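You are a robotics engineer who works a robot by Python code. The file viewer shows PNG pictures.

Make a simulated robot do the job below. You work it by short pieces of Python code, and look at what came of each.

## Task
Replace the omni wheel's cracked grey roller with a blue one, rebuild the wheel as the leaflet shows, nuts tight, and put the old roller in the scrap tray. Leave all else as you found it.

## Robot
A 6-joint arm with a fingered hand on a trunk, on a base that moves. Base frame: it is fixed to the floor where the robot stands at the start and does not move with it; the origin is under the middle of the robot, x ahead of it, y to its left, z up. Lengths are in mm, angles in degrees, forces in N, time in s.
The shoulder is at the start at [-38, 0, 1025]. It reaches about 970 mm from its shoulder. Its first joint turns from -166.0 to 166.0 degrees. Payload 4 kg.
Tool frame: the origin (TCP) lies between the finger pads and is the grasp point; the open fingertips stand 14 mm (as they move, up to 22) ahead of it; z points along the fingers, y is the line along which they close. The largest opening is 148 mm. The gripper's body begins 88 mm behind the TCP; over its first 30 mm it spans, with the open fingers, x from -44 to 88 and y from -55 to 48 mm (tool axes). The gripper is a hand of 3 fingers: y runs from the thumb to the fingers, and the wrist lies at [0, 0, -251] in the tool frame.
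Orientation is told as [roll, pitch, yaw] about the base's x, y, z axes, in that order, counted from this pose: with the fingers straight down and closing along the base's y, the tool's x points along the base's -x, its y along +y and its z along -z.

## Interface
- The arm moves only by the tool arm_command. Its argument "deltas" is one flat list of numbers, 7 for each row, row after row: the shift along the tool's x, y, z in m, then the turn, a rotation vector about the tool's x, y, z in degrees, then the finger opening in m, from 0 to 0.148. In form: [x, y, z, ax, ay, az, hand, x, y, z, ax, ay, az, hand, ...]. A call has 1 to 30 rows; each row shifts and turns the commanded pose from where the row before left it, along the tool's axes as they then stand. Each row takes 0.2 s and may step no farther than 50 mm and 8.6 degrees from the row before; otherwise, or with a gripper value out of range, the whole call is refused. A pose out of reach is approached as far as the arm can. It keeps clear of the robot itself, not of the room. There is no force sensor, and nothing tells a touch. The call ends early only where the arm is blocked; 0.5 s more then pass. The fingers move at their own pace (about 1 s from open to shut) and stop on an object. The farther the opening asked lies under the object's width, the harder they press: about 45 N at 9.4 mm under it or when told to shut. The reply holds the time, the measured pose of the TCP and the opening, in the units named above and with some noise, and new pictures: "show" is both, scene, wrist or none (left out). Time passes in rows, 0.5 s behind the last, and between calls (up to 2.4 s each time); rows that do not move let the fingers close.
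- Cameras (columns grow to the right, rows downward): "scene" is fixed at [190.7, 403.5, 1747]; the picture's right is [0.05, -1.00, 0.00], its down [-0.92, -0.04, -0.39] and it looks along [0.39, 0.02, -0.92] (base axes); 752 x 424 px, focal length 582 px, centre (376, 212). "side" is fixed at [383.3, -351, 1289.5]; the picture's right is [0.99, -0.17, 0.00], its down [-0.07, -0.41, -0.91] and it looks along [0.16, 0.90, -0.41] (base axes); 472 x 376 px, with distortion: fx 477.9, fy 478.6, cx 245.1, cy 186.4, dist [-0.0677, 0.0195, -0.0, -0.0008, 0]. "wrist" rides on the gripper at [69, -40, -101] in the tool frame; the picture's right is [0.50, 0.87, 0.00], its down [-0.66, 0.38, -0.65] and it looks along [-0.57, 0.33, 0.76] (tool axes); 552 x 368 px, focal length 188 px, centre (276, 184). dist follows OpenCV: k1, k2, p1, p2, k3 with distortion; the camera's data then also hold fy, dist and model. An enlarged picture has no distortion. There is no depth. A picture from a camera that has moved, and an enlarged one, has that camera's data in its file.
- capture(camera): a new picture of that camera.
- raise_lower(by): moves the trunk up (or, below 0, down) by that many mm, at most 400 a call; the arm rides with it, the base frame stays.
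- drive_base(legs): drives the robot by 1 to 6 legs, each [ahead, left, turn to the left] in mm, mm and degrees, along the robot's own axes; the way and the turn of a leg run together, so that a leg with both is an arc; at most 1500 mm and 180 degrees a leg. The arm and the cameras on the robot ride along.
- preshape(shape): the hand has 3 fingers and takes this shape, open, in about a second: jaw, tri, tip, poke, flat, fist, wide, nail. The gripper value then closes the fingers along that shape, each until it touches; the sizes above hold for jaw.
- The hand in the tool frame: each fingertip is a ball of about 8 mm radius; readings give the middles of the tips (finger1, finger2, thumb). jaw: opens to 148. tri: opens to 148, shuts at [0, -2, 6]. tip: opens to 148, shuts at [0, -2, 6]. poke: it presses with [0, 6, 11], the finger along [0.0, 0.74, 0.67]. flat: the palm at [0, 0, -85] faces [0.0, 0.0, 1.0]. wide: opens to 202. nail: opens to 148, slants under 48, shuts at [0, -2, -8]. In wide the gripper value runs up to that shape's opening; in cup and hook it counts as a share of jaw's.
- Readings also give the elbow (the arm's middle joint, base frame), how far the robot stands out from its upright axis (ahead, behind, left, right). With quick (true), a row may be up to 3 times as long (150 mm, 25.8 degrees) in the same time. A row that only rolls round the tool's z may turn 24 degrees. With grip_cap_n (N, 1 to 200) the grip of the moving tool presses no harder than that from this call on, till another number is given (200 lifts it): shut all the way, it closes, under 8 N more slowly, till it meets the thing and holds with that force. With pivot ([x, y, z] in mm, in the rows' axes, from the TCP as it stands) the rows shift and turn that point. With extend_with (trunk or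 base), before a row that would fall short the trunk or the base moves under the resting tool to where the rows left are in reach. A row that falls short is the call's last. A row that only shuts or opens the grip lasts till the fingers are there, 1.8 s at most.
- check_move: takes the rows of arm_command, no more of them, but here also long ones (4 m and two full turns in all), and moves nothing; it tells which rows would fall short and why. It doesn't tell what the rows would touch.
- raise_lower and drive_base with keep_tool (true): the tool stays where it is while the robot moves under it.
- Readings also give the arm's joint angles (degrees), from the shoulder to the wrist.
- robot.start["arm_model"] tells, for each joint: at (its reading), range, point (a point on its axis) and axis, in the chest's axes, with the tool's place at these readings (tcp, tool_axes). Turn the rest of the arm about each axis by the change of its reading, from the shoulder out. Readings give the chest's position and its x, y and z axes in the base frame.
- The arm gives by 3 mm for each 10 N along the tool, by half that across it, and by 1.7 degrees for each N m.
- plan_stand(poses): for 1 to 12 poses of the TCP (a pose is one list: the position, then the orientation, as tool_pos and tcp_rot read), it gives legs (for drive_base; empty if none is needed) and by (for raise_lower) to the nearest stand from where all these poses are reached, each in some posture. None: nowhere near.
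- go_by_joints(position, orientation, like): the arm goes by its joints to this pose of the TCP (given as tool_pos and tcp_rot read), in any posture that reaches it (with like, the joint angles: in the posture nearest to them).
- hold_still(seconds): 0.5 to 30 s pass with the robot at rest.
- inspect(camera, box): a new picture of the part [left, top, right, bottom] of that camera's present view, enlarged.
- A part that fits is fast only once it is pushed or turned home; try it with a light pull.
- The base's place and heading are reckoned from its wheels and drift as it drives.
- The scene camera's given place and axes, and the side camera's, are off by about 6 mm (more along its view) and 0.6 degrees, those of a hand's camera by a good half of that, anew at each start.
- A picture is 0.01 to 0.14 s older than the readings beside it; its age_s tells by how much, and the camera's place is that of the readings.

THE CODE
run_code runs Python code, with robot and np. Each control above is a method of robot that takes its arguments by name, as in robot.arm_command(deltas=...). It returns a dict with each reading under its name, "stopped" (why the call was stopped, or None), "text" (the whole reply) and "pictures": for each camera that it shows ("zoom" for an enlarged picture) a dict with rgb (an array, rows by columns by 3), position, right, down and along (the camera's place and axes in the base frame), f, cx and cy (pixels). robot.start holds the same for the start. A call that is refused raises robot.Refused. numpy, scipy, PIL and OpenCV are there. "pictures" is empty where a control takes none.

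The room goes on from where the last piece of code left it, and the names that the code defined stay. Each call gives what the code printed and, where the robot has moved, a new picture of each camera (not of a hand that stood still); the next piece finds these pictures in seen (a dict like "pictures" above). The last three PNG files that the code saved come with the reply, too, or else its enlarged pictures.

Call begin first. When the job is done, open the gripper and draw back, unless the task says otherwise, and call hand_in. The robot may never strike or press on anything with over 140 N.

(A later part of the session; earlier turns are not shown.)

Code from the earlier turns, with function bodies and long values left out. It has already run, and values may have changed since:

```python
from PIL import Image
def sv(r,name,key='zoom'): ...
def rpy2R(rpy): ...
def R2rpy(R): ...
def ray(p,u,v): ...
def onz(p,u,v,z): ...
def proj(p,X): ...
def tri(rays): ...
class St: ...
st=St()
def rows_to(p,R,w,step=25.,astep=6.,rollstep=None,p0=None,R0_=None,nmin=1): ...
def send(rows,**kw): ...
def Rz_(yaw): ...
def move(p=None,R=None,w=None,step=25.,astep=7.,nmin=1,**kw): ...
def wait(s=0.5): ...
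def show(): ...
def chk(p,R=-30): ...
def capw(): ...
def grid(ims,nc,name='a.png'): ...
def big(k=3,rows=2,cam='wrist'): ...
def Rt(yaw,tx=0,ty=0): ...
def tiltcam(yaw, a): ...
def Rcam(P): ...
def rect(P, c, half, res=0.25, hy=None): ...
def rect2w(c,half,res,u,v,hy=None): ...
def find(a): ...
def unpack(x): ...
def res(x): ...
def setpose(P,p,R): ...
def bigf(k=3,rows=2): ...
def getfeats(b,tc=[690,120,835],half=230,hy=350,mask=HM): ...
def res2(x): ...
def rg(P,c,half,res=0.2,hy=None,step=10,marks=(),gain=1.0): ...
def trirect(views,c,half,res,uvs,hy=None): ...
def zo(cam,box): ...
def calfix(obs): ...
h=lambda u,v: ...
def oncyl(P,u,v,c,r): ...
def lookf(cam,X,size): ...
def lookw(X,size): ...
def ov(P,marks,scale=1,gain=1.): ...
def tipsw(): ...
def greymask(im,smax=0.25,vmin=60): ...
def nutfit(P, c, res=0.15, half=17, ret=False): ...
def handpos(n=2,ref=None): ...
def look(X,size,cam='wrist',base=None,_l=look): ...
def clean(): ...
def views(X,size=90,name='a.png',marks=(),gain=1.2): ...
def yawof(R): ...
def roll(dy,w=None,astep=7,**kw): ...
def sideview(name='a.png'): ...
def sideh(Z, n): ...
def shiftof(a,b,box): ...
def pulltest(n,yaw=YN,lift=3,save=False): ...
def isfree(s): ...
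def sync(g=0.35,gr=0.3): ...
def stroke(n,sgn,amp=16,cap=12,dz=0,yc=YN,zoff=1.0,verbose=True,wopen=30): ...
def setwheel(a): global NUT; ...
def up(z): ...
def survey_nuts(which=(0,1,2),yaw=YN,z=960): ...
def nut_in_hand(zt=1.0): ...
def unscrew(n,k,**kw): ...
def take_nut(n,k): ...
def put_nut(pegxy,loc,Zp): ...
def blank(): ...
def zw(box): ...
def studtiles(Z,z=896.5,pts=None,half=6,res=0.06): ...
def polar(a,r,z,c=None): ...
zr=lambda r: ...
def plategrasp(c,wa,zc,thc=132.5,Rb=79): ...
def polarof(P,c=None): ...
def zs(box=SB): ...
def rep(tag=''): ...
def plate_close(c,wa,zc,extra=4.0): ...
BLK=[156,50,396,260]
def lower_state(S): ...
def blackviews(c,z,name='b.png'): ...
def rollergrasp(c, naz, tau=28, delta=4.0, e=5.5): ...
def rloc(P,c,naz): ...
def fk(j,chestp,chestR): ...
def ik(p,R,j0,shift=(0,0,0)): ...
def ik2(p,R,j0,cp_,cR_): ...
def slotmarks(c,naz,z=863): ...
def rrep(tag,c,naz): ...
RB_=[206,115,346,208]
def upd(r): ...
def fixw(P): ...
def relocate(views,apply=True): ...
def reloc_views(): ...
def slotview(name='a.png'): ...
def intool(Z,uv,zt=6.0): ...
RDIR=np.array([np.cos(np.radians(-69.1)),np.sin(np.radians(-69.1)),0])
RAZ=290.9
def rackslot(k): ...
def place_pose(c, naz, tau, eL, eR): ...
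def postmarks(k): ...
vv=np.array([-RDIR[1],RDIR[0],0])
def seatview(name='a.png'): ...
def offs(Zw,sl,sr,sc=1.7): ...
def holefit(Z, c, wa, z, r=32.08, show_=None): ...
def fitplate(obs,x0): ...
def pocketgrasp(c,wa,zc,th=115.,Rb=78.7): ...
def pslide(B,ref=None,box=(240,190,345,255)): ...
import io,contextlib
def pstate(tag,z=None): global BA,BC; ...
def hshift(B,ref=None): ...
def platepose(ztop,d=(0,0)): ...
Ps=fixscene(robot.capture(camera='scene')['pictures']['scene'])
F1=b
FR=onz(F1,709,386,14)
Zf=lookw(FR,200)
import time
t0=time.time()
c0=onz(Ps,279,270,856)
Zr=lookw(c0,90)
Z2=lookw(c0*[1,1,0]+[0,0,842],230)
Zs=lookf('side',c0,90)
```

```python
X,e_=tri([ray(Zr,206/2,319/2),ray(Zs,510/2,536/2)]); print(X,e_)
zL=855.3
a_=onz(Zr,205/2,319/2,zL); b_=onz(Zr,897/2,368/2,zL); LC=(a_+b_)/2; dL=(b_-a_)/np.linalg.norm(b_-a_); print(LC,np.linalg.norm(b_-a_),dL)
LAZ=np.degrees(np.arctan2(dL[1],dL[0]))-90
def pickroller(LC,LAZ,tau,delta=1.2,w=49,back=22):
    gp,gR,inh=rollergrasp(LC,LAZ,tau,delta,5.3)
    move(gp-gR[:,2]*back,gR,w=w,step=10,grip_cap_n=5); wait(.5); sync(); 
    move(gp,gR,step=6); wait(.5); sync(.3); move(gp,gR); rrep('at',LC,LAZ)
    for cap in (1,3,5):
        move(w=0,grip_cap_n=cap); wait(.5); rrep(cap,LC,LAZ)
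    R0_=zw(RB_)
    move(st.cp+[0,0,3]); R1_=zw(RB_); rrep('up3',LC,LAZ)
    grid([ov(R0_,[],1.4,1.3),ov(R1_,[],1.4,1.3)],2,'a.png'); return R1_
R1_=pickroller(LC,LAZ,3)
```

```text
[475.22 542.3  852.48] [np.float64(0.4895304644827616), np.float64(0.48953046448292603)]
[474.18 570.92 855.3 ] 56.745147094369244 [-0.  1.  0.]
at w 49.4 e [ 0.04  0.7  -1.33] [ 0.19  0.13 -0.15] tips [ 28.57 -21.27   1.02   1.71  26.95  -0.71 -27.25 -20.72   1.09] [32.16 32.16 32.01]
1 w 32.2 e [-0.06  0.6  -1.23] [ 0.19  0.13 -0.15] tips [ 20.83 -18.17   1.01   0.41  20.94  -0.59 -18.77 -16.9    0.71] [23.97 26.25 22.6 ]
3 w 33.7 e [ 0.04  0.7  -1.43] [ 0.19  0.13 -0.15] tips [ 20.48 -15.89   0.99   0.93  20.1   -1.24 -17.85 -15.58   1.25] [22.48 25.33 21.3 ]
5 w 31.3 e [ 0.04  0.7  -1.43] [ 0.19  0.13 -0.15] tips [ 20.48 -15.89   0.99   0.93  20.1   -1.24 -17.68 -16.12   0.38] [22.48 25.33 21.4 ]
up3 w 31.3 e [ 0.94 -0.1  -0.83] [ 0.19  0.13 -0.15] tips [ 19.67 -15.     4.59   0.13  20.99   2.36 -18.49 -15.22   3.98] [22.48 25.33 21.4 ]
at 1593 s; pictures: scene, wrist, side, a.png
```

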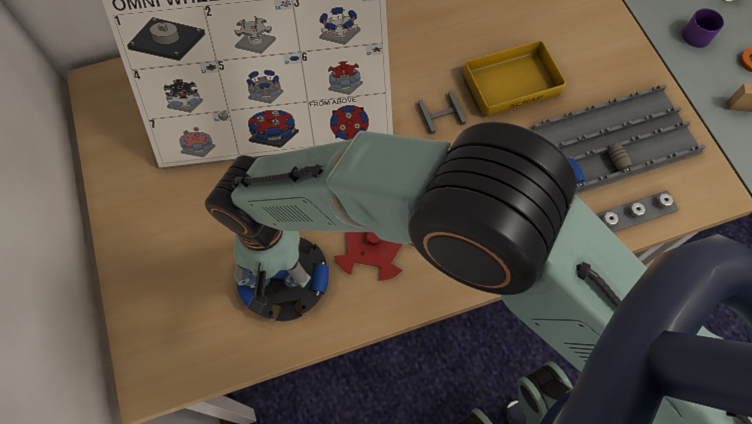

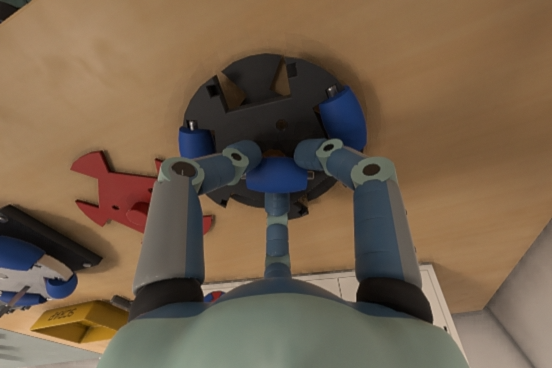

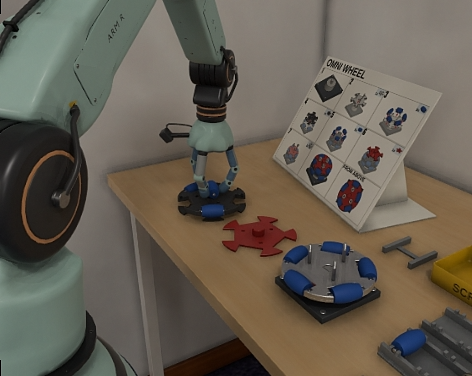

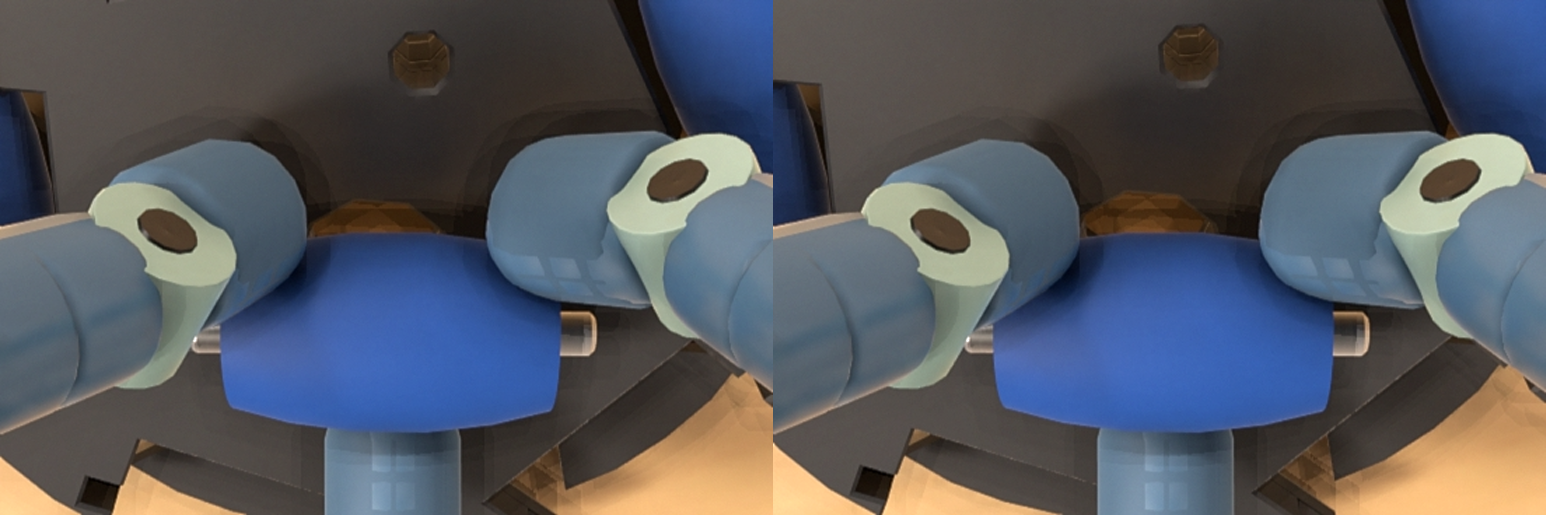

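```python
wait(5); R2_=zw(RB_); print(shiftof(R1_['rgb'],R2_['rgb'],(150,215,440,310)),st.w,st.tips.ravel())
eL=intool(R2_,((966-773)/1.4,332/1.4),6.2); eR=intool(R2_,((1369-773)/1.4,334/1.4),6.2); print(eL,eR,np.linalg.norm(eR-eL))
c5=rackslot(5); pp,pR=place_pose(c5,RAZ,20,eL,eR); print(chk(pp,pR))
move(st.cp+[0,0,25],step=8); move([st.cp[0],st.cp[1],950],step=15)
move([590,300,955.],Rz_(-60),step=18,astep=6)
move(pp+[0,0,105],pR,step=18,astep=6); 
move(pp+[0,0,45],pR,step=15); wait(.5); sync(); 
R3_=zw(RB_); print(shiftof(R1_['rgb'],R3_['rgb'],(150,215,440,310)),st.w)
A=lookf('scene',c5,110)
grid([ov(R3_,postmarks(5),1.6,1.3),ov(A,postmarks(5)+postmarks(4),1.3,1.3)],2,'a.png'); rrep('hov',c5,RAZ); print(st.j)
```

```text
(0, -1, 0.99) 30.7 [ 20.4  11.7   6.5 -21.8  12.9   5.9   0.2 -21.4   6.2]
[-18.64 -20.82   6.2 ] [ 8.69 27.86  6.2 ] 55.82506554332416
every row is in reach
(-35, -3, 0.16) 30.9
hov w 30.9 e [ 0.57 -0.29  0.41] [-0.2  -0.1  -0.09] tips [ 20.42 -14.    52.98   0.56  19.01  39.45 -18.51 -15.01  51.27] [22.85 25.33 21.4 ]
[56.5, 44.0, 0.0, 84.6, 23.1, 63.5, -28.4]
at 1611 s; pictures: scene, wrist, side, a.png
```

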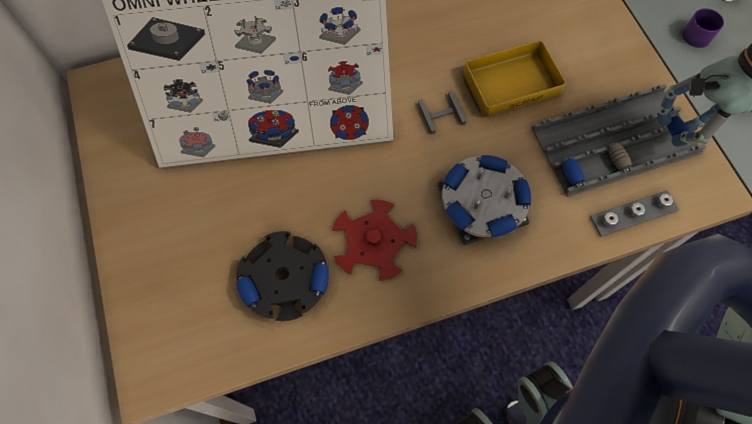

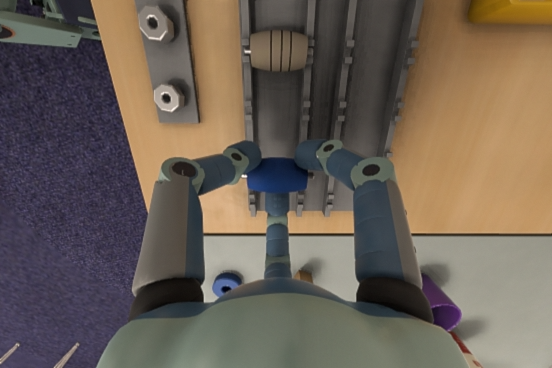

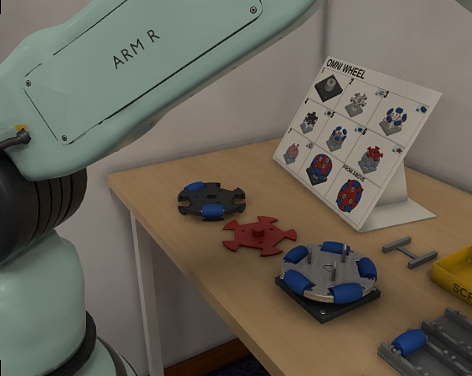

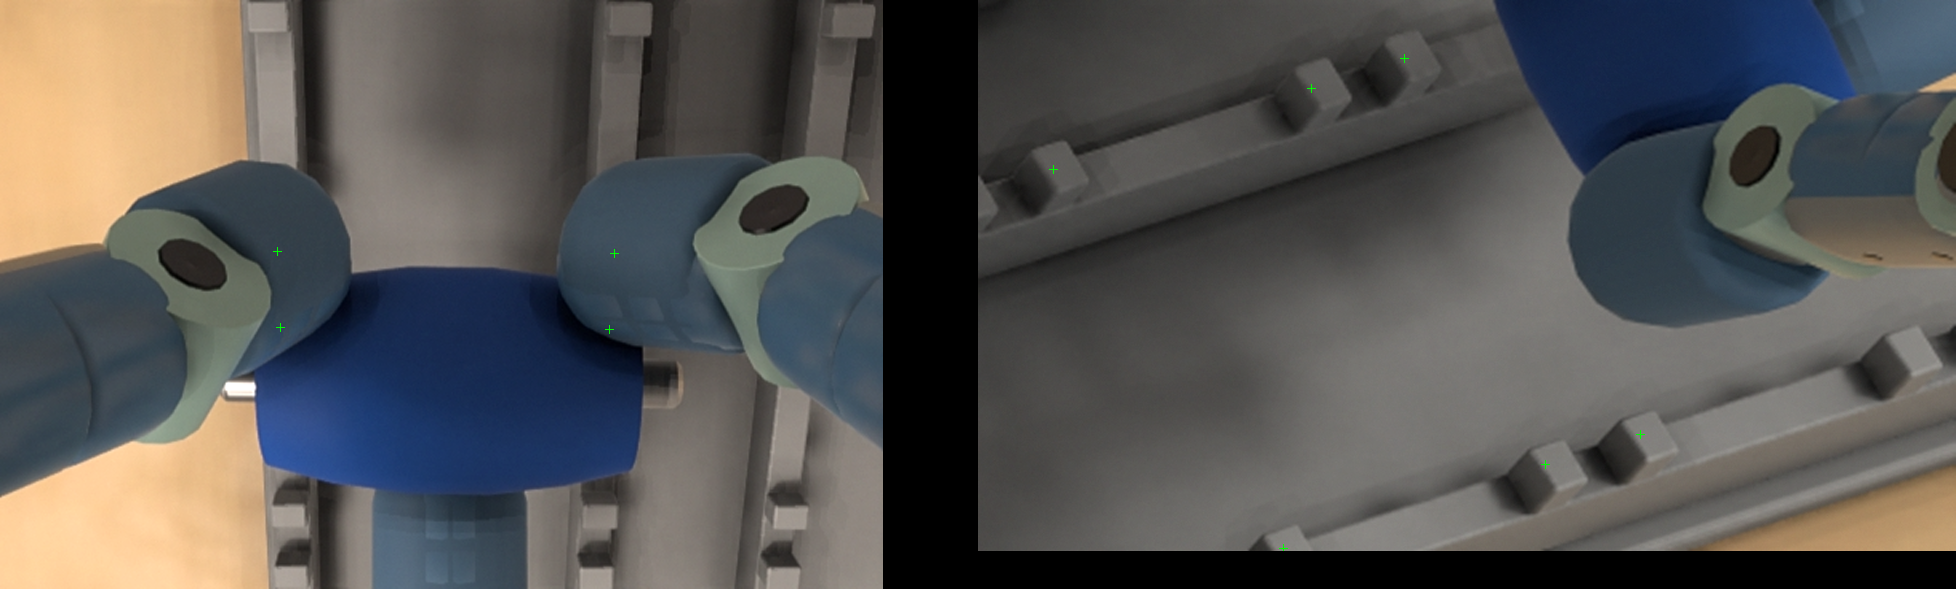

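```python
obs=[(268,17),(630,19),(290,515),(600,515),(292,578),(597,578)]
allp=np.array(postmarks(4)+postmarks(6)); ds=[]
for uv in obs:
    X=onz(R3_,uv[0]/1.6,uv[1]/1.6,843.9); j=np.argmin(np.linalg.norm(allp-X,axis=1)); d=X-allp[j]; ds.append(d); print(j,round(d@vv,2),round(d@RDIR,2))
ds=np.mean(ds,0); print(ds, st.p-st.cp)
ims=[]
for dz in (14,6.5):
    move(pp+ds*0.8+[0,0,dz],pR,step=8); wait(.5); sync(.3); move(pp+ds*0.8+[0,0,dz],pR); rrep(dz,c5,RAZ)
    Zw_=zw(RB_); A=lookf('scene',c5+[0,0,5],90); ims+= [ov(Zw_,[],1.4,1.5),ov(A,[],1.2,1.5)]
grid(ims,2,'a.png')
```

```text
1 0.03 -0.74
3 0.23 -0.88
4 0.26 -0.75
6 0.29 -0.98
5 0.16 -1.02
7 0.43 -1.22
[-0.11  0.95  0.  ] [ 0.57 -0.29  0.41]
14 w 30.9 e [ 0.86 -0.6  -0.46] [-0.28 -0.15 -0.12] tips [ 20.54 -14.6   20.88   0.68  18.41   7.35 -18.39 -15.6   19.17] [22.85 25.33 21.4 ]
6.5 w 30.9 e [ 1.56 -0.8   1.14] [ 0.06  0.08 -0.23] tips [ 20.21 -15.4   14.43   1.83  18.48   0.86 -17.79 -15.22  13.39] [22.5  25.25 21.4 ]
at 1615 s; pictures: scene, wrist, side, a.png
```

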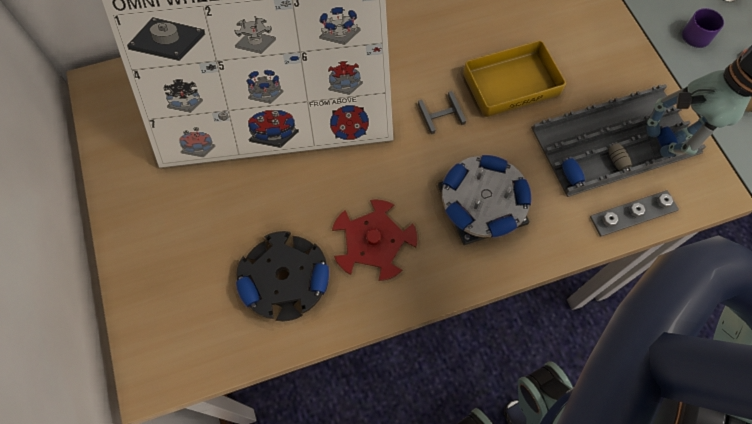

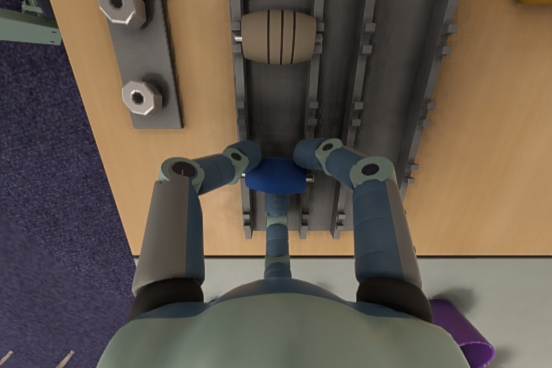

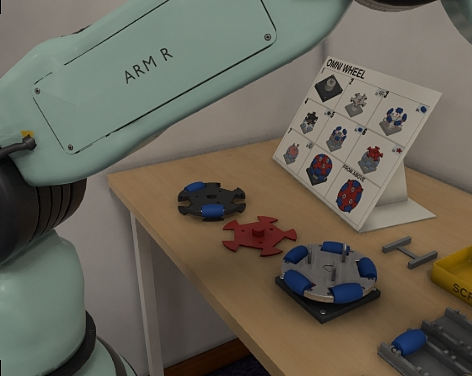

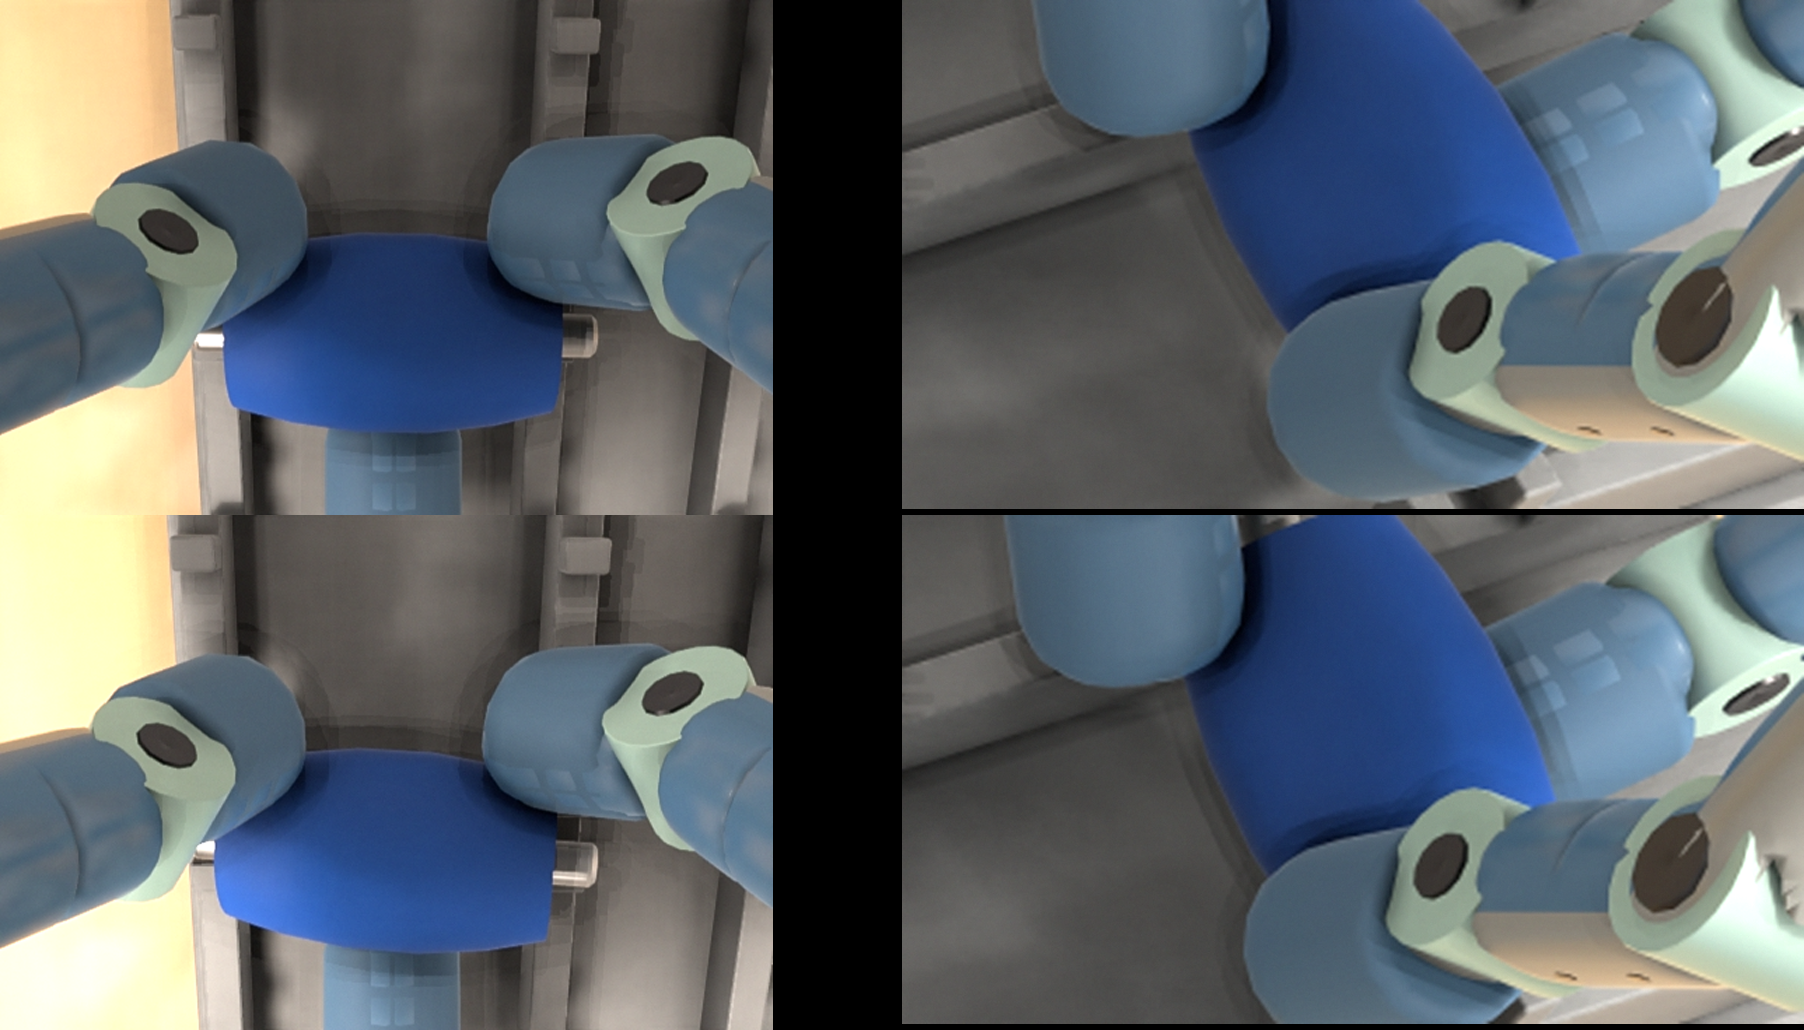

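```python
ims=[]
move(st.cp+[0,0,1.0]); move(st.cp-vv*1.3); wait(.5); rrep('sh',c5,RAZ)
Zw_=zw(RB_); A=lookf('scene',c5+[0,0,5],130); ims+= [ov(Zw_,[],1.6,1.5),ov(A,[],1.3,1.5)]
grid(ims,2,'a.png')
```

```text
sh w 31.8 e [-0.52  0.26  0.44] [ 0.11  0.36 -0.04] tips [ 17.26 -17.68  13.79  -1.03  16.7    1.1  -20.71 -16.9   13.8 ] [22.54 25.25 21.4 ]
at 1616 s; pictures: scene, wrist, side, a.png
```

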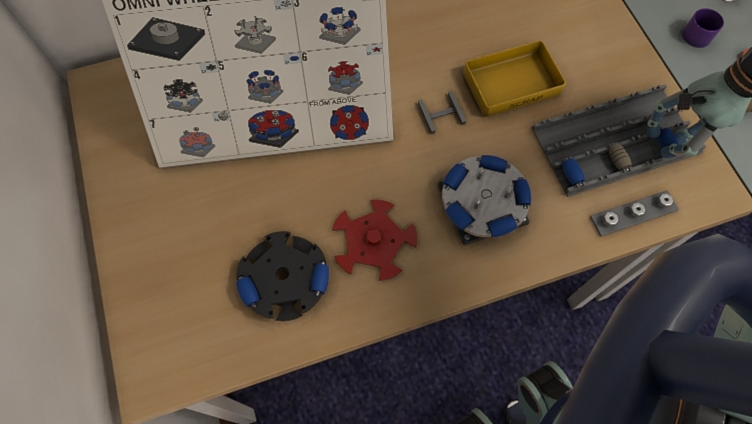

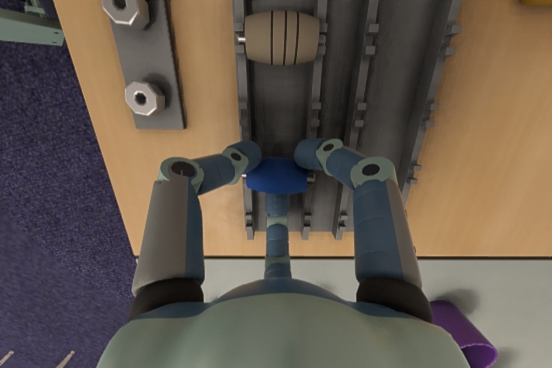

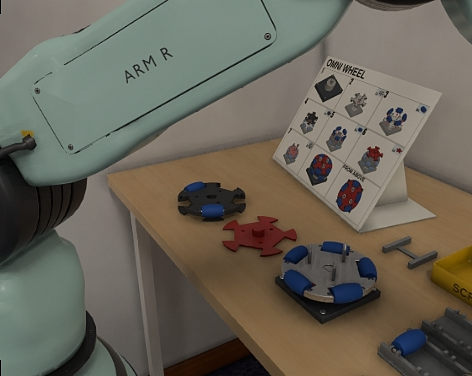

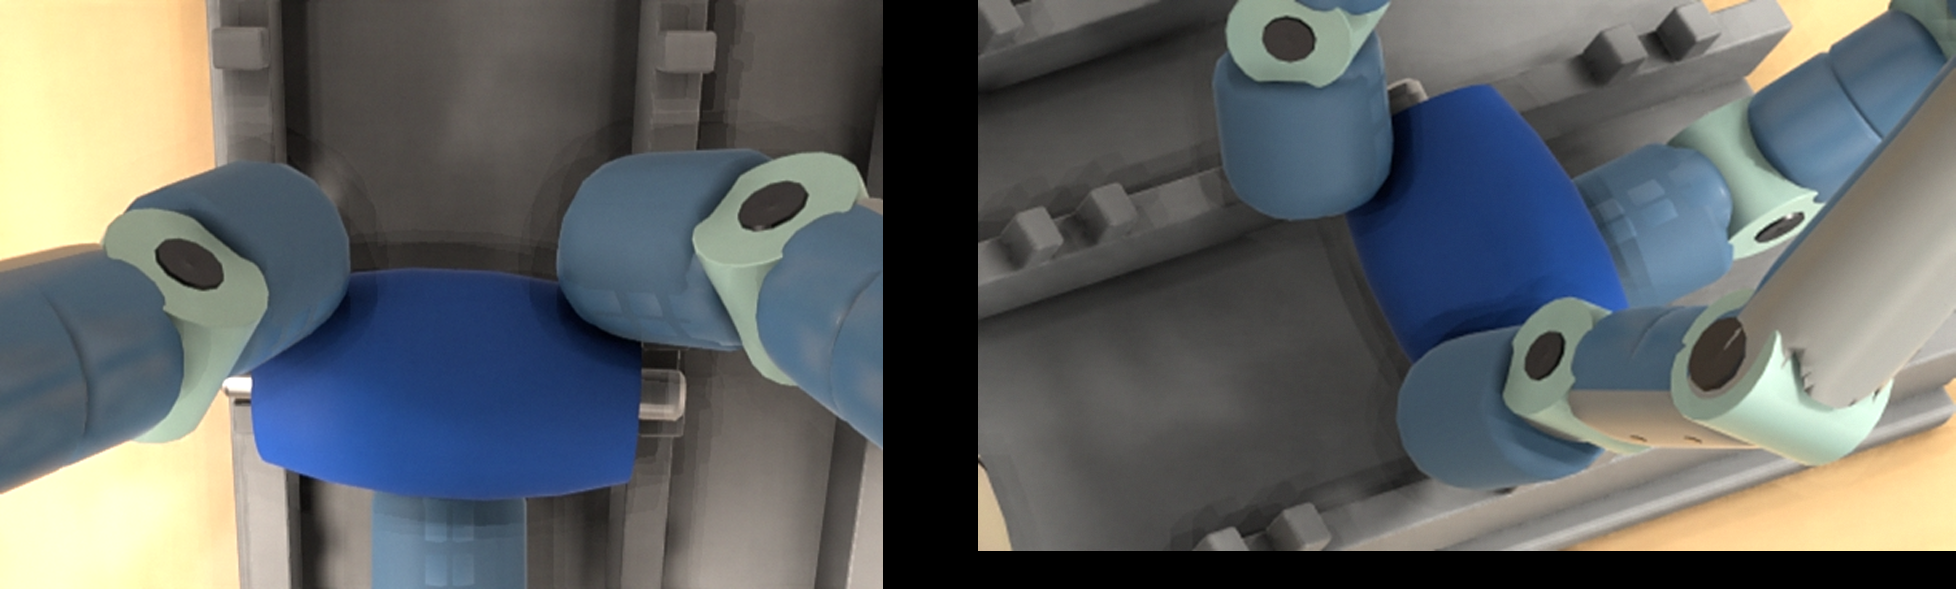

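```python
ims=[]
move(st.cp+vv*0.7); wait(.5); ims.append(ov(zw(RB_),[],1.3,1.5)); rrep('sh',c5,RAZ)
for dz in (2,2):
    move(st.cp-[0,0,dz]); wait(.5); ims.append(ov(zw(RB_),[],1.3,1.5)); rrep('dn',c5,RAZ)
grid(ims,2,'a.png')
```

```text
sh w 32.2 e [-0.28  0.11  0.14] [ 0.11  0.36 -0.04] tips [ 18.13 -17.45  13.49  -0.49  18.02   2.   -19.83 -16.67  13.5 ] [22.54 25.85 21.4 ]
dn w 32.2 e [-0.08  1.31  0.84] [0.11 0.36 0.06] tips [ 18.73 -18.53  12.19   0.17  16.97   0.7  -20.15 -17.69  13.37] [22.54 25.85 22.4 ]
dn w 32.1 e [0.12 0.51 1.34] [ 0.11  0.36 -0.04] tips [ 18.65 -17.68  10.69   0.03  17.79  -0.8  -20.23 -16.9   11.87] [22.54 25.85 22.4 ]
at 1620 s; pictures: scene, wrist, side, a.png
```

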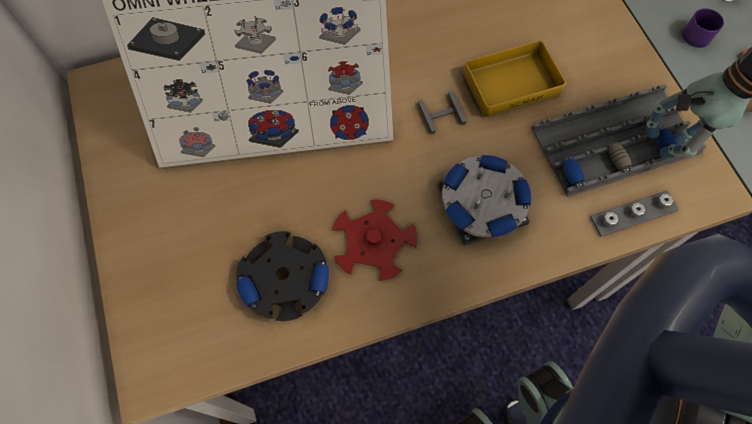

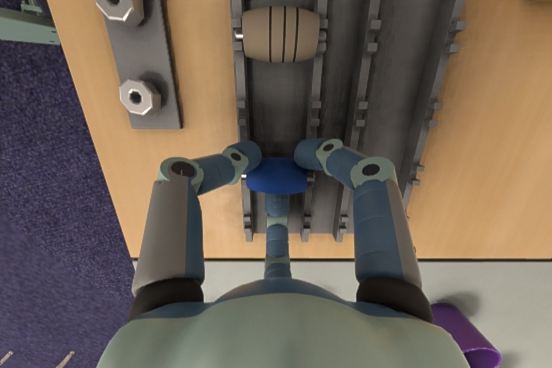

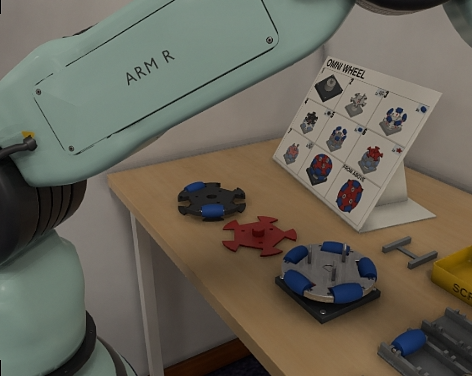

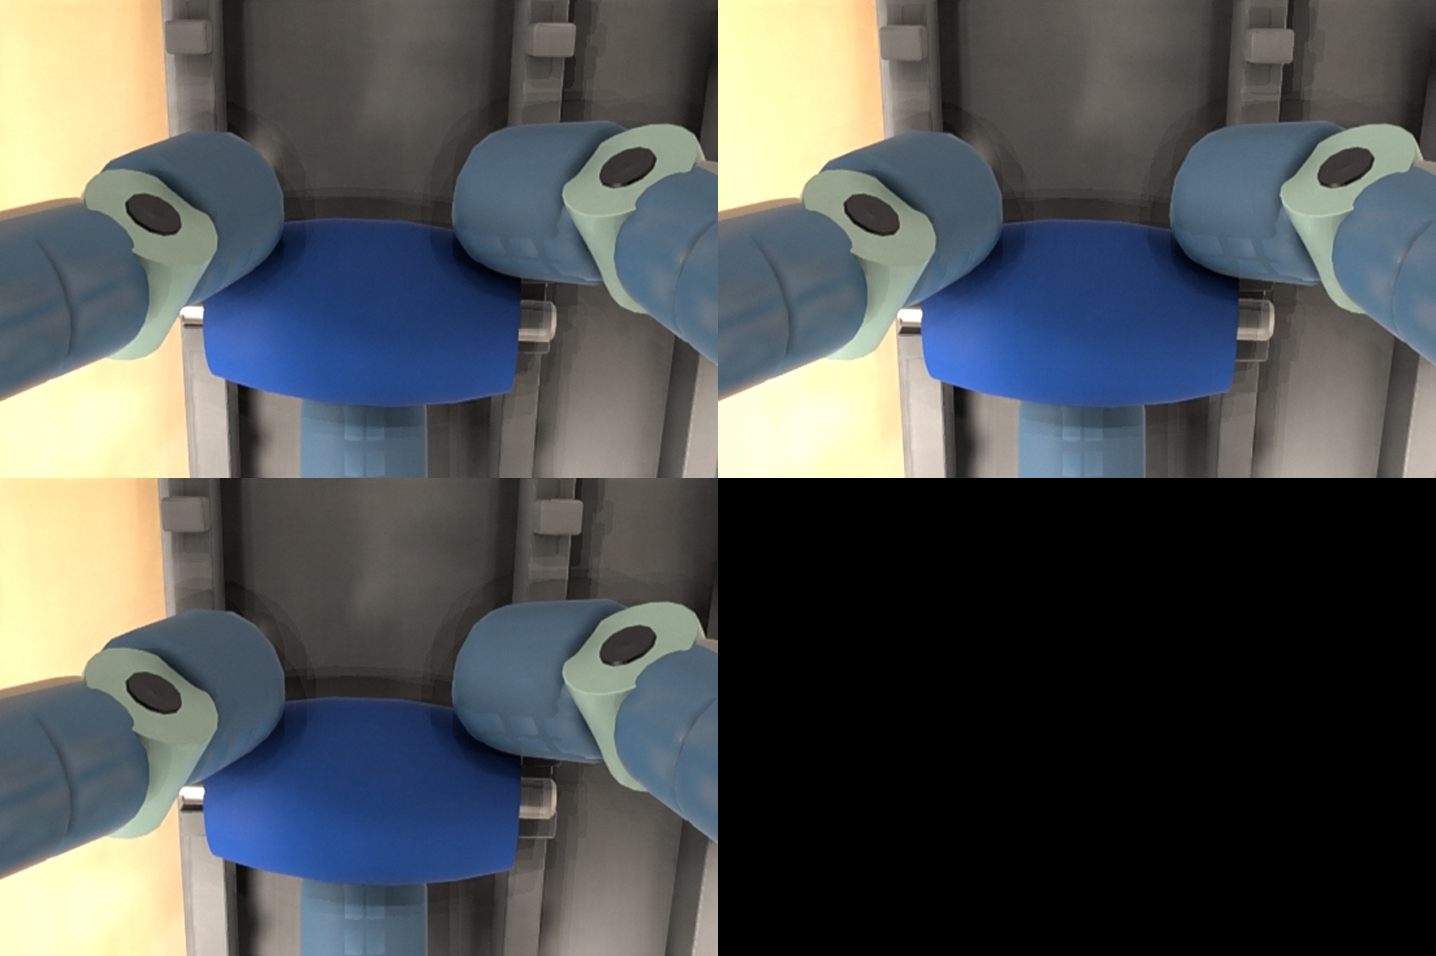

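```python
ims=[]
move(st.cp+vv*0.7); wait(.5); ims.append(ov(zw(RB_),[],1.3,1.5)); rrep('sh',c5,RAZ)
for dz in (1.5,1.5):
    move(st.cp-[0,0,dz]); wait(.5); ims.append(ov(zw(RB_),[],1.3,1.5)); rrep('dn',c5,RAZ)
ims.append(ov(lookf('scene',c5+[0,0,5],130),[],0.95,1.5))
grid(ims,2,'a.png'); print(st.cp-pp)
```

```text
sh w 32.1 e [-0.43  0.26  1.34] [ 0.11  0.36 -0.04] tips [ 18.74 -17.64  10.69   0.12  17.83  -0.8  -20.13 -16.87  11.87] [22.54 25.85 22.4 ]
dn w 32.0 e [-0.93 -0.24  0.54] [ 0.11  0.36 -0.04] tips [ 18.1  -17.36   8.39  -1.19  17.53  -3.95 -20.78 -16.58   9.57] [22.54 25.58 22.4 ]
dn w 32.0 e [-0.83 -0.84 -0.26] [ 0.11  0.36 -0.04] tips [ 17.98 -16.76   6.09  -1.31  18.12  -6.25 -20.9  -15.98   7.27] [22.54 25.58 22.4 ]
[0.  0.8 0.5]
at 1622 s; pictures: scene, wrist, side, a.png
```

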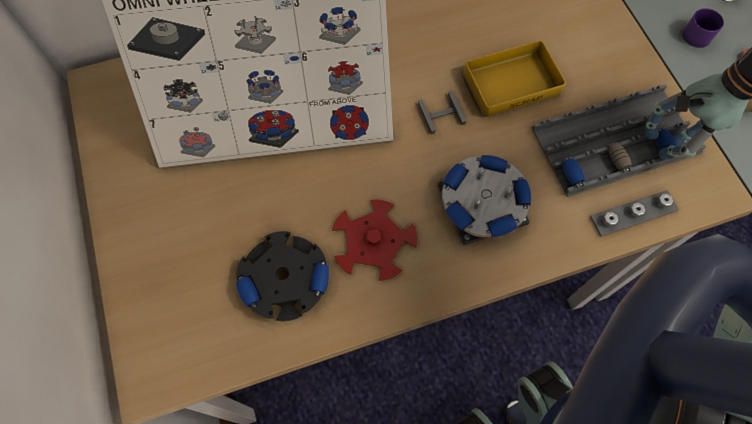

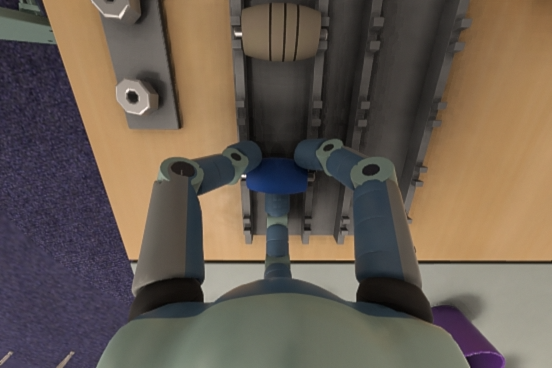

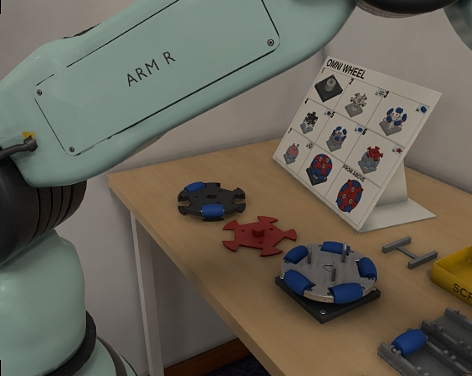

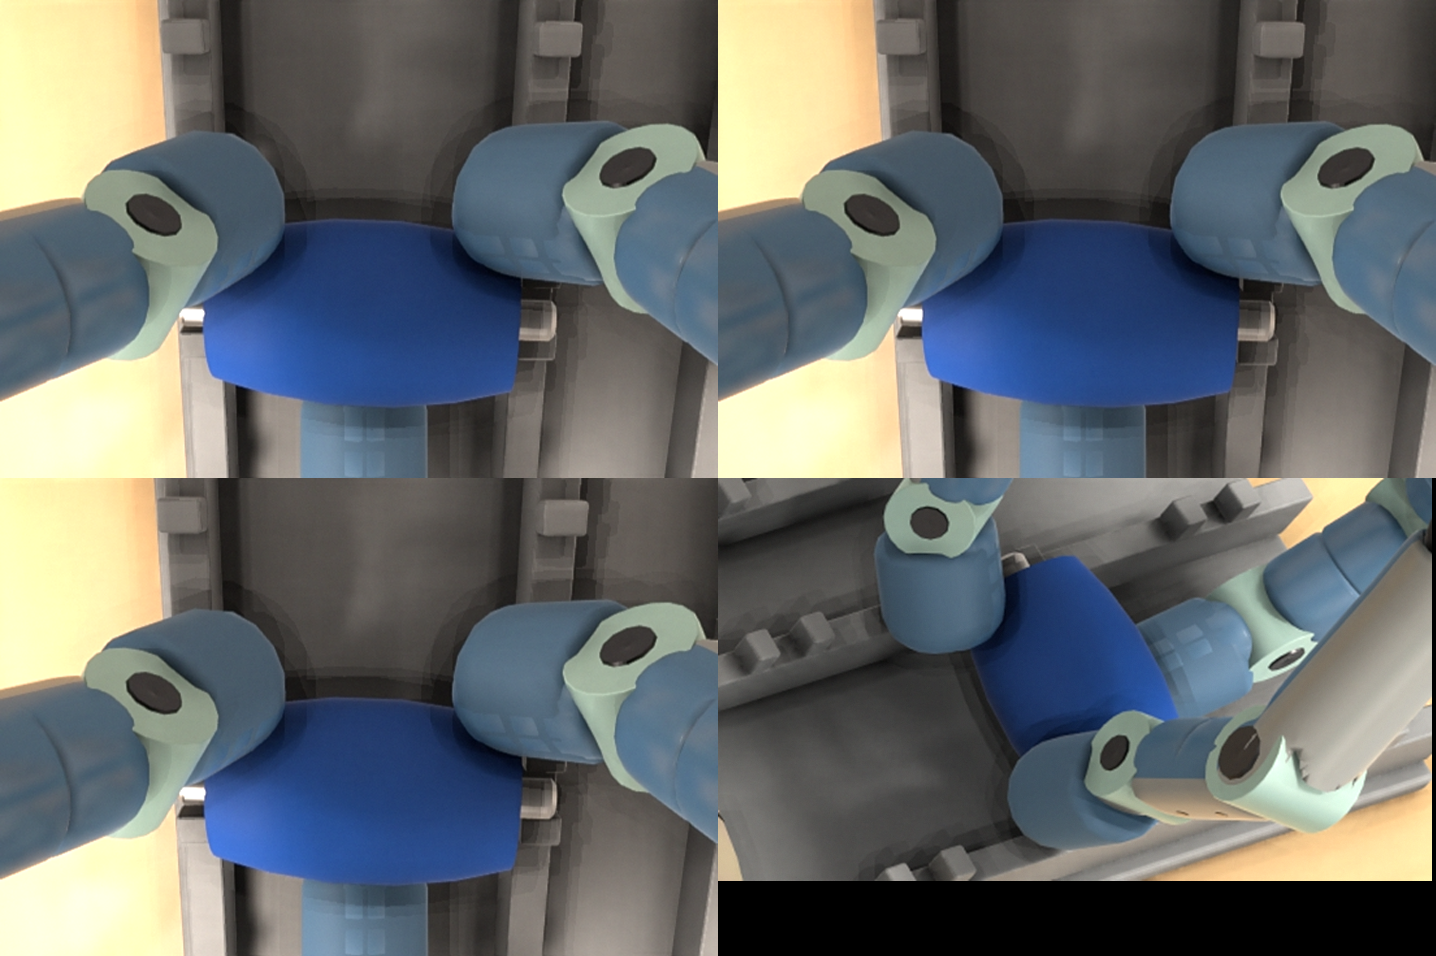

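```python
move(st.cp+[0,0,-0.8]); 
move(w=45); wait(.5); rrep('open',c5,RAZ)
move(st.cp-st.cR[:,2]*12,step=4); move(st.cp-st.cR[:,2]*30,step=10)
Zw_=lookw(c5,100); A=lookf('scene',c5+[0,0,5],120)
grid([ov(Zw_,postmarks(5),1.4,1.5),ov(A,postmarks(5),1.2,1.5)],2,'a.png')
```

```text
open w 44.7 e [-0.93 -1.74 -0.46] [ 0.11  0.36 -0.04] tips [ 24.6  -19.46   6.34  -1.9   23.28  -8.11 -27.94 -19.02   6.66] [30.49 29.95 30.  ]
at 1626 s; pictures: scene, wrist, side, a.png
```

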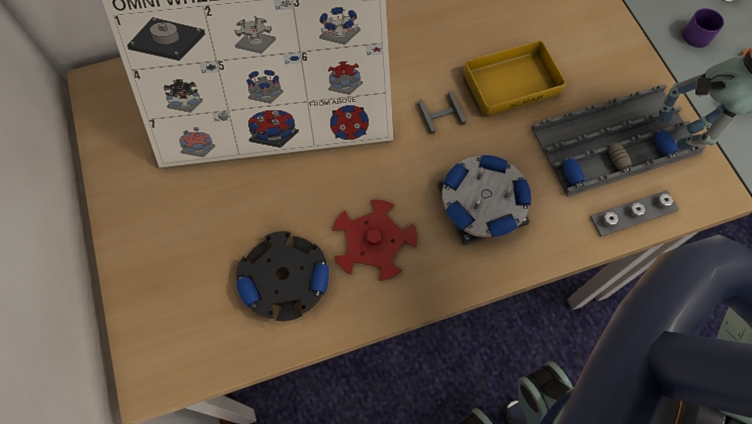

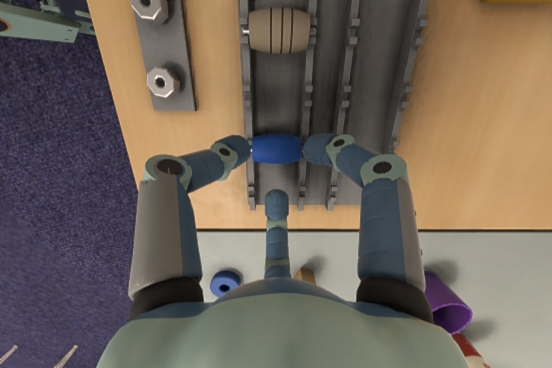

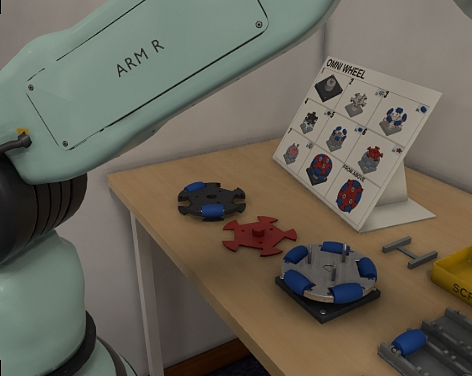

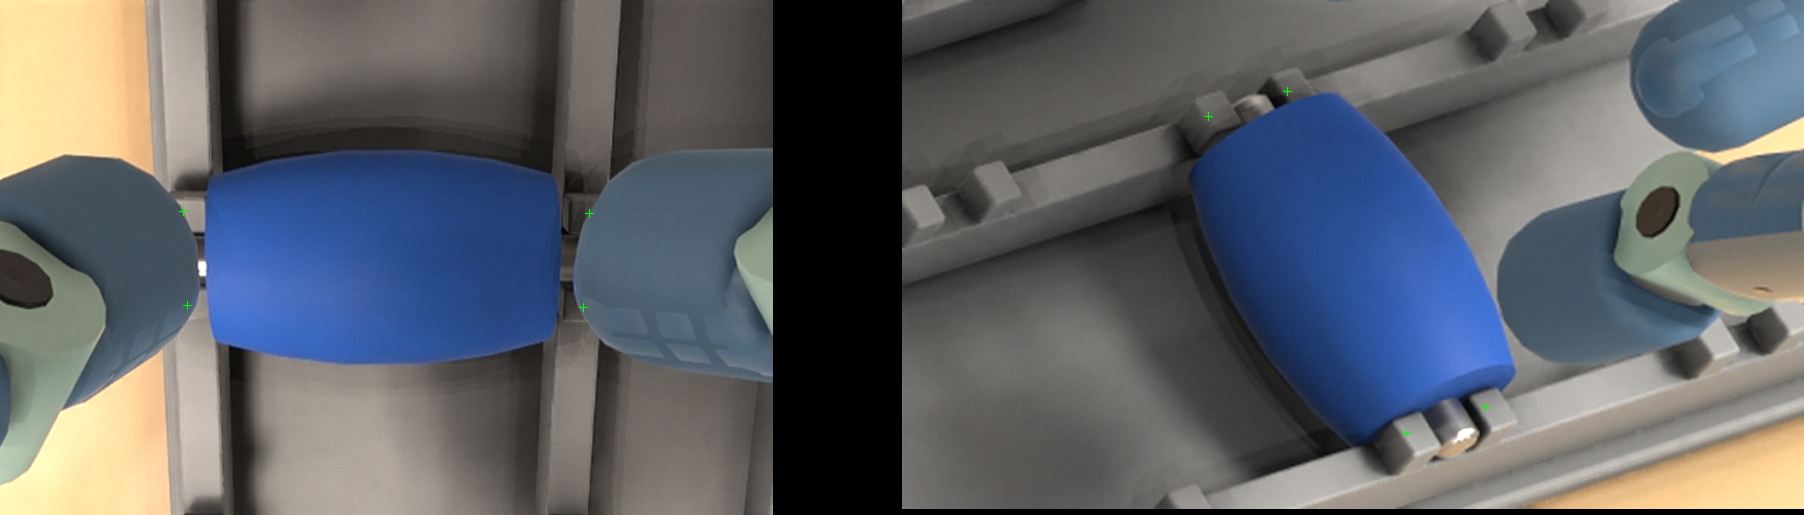

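```python
up(950)
BC=np.array([472,568,0.]); BA=48.5
def grasp9(c,wa,z,x0=-16.5):
    d=wa+72; u=np.array([np.cos(np.radians(d)),np.sin(np.radians(d)),0])
    return np.array([c[0],c[1],z])+u*x0,Rz_(d+180-30-360)
gp,gR=grasp9(BC,BA,843)
move([600,300,960],-90,w=120,step=25)
move(gp+[0,0,100],gR,step=25); move(gp+[0,0,35],gR,step=20); wait(.7); sync()
print(st.tips)
Z=lookw(np.array([472,568,842]),130)
out,cb,ab,ims=holefit(Z,BC,BA,842)
BC=cb*[1,1,0]; BA=ab; gp,gR=grasp9(BC,BA,843)
Z2=lookw(np.array([472,568,842]),230)
def tipmarks(gp,gR,r,z): return [(*(gp+gR@np.array([r*a,r*b,0]))[:2],z,9) for a,b in((.866,.5),(-.866,.5),(0,-1))]
Image.fromarray(rg(Z2,[472,568,842],100,0.22,gain=1.6,marks=tipmarks(gp,gR,69,842))).save('b.png')
```

```text
[[ 58.9  33.7   6.2]
 [-59.2  33.8   5.9]
 [ -0.3 -67.8   5.9]]
holes centre [474.09 568.27 842.  ] angles [48.7  48.67 48.71] radii [31.75 31.76 31.77]
at 1636 s; pictures: scene, wrist, side, b.png
```

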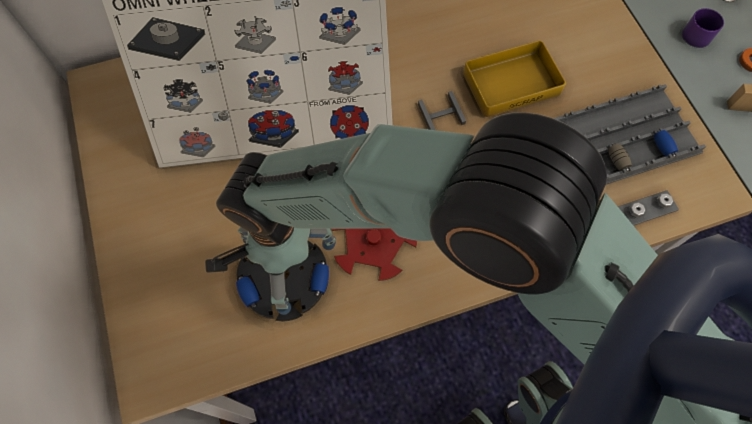

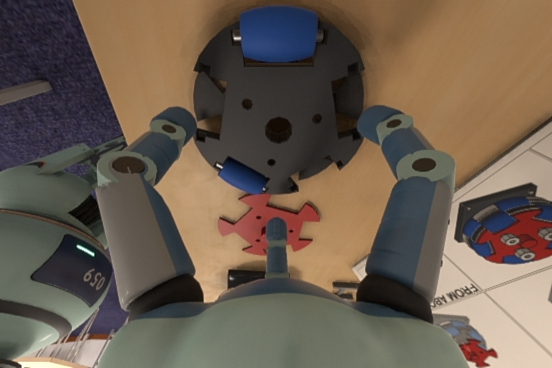

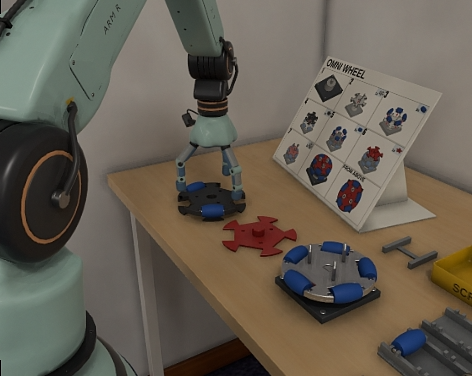

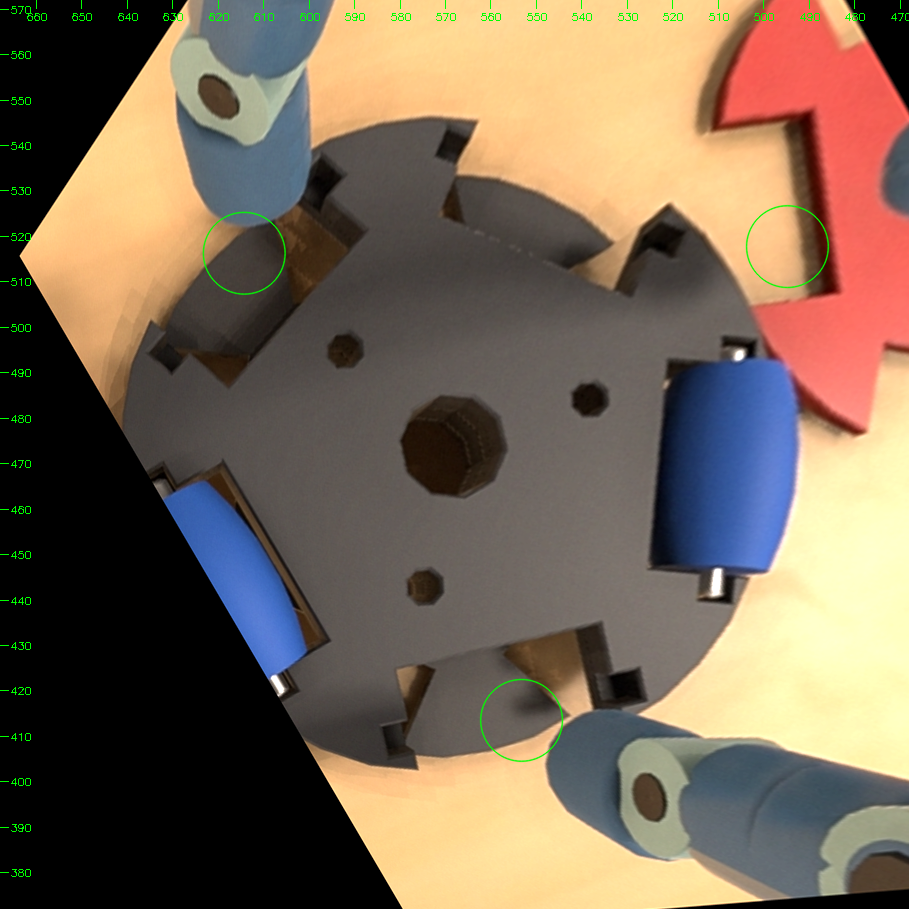

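```python
st.pc=BC
def pstate(tag,z=None):
    global BC,BA
    z=st.p[2]+0.2 if z is None else z
    Z=lookw(np.array([BC[0],BC[1],z]),130)
    with contextlib.redirect_stdout(io.StringIO()): out,cb,ab,ims=holefit(Z,BC,BA,z)
    BC=cb*[1,1,0]; BA=ab; T=polarof(tipsw(),BC); T[:,0]=(T[:,0]-BA-72+180)%360-180
    print(tag,'c',BC[:2],'a %.1f'%BA,'rad',np.linalg.norm(out-cb,axis=1).round(1),'tips',T.ravel().round(1),'r',np.linalg.norm(st.tips[:,:2],axis=1).round(1),'w',st.w,'e',(st.p-st.cp).round(1))
    return T,Z
move(gp,gR,w=122,step=8); wait(.5); sync(.3); move(gp,gR); pstate('at',842)
for cap in (1,3,6,10,15,20):
    move(w=0,grip_cap_n=cap); wait(.5); T,Z=pstate(cap,842)
Bb=zw(BLK); grid([ov(Bb,[],1.6,1.5)],1,'a.png')
Image.fromarray(ov(lookf('side',np.array([474,567,840.]),200),[],2,1.4)).save('b.png')
```

```text
at c [473.03 568.9 ] a 48.8 rad [32.  31.9 32. ] tips [-72.3  60.8 837.5 178.3  85.9 837.3  75.2  65.  837.9] r [69.6 68.7 69.8] w 122.1 e [-2.2 -0.9  0.8]
1 c [471.94 569.13] a 48.7 rad [31.9 32.  32. ] tips [-76.1  51.9 837.7 179.3  80.1 837.5  76.8  57.9 837.6] r [59.8 62.1 63.6] w 109.2 e [-2.2 -1.   0.7]
3 c [470.15 569.68] a 48.9 rad [31.7 31.8 32. ] tips [-78.2  51.5 838.3 179.8  80.3 836.6  78.   53.  837.5] r [58.5 60.9 60.3] w 105.7 e [-2.2 -1.   0.6]
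6 c [469.92 569.81] a 48.5 rad [31.9 32.  32. ] tips [-78.2  51.8 837.7 179.5  79.1 837.3  78.5  52.  837.7] r [58.7 59.4 59.5] w 102.8 e [-2.2 -1.   0.6]
10 c [469.86 569.92] a 48.6 rad [31.9 32.  32. ] tips [-78.8  50.9 838.4 179.3  79.2 837.4  78.4  51.9 837.8] r [57.8 59.4 59.5] w 101.9 e [-2.2 -1.   0.7]
15 c [469.68 570.1 ] a 48.7 rad [31.9 32.  32. ] tips [-78.8  50.3 837.4 179.7  78.5 837.9  78.7  51.8 837.9] r [57.3 58.4 59.5] w 100.6 e [-2.2 -1.1  0.7]
20 c [469.51 570.28] a 48.8 rad [32. 32. 32.] tips [-79.2  50.2 837.4 179.5  78.7 837.9  79.6  51.6 836.9] r [57.3 58.4 59. ] w 100.4 e [-2.3 -1.1  0.7]
at 1650 s; pictures: scene, wrist, side, a.png, b.png
```

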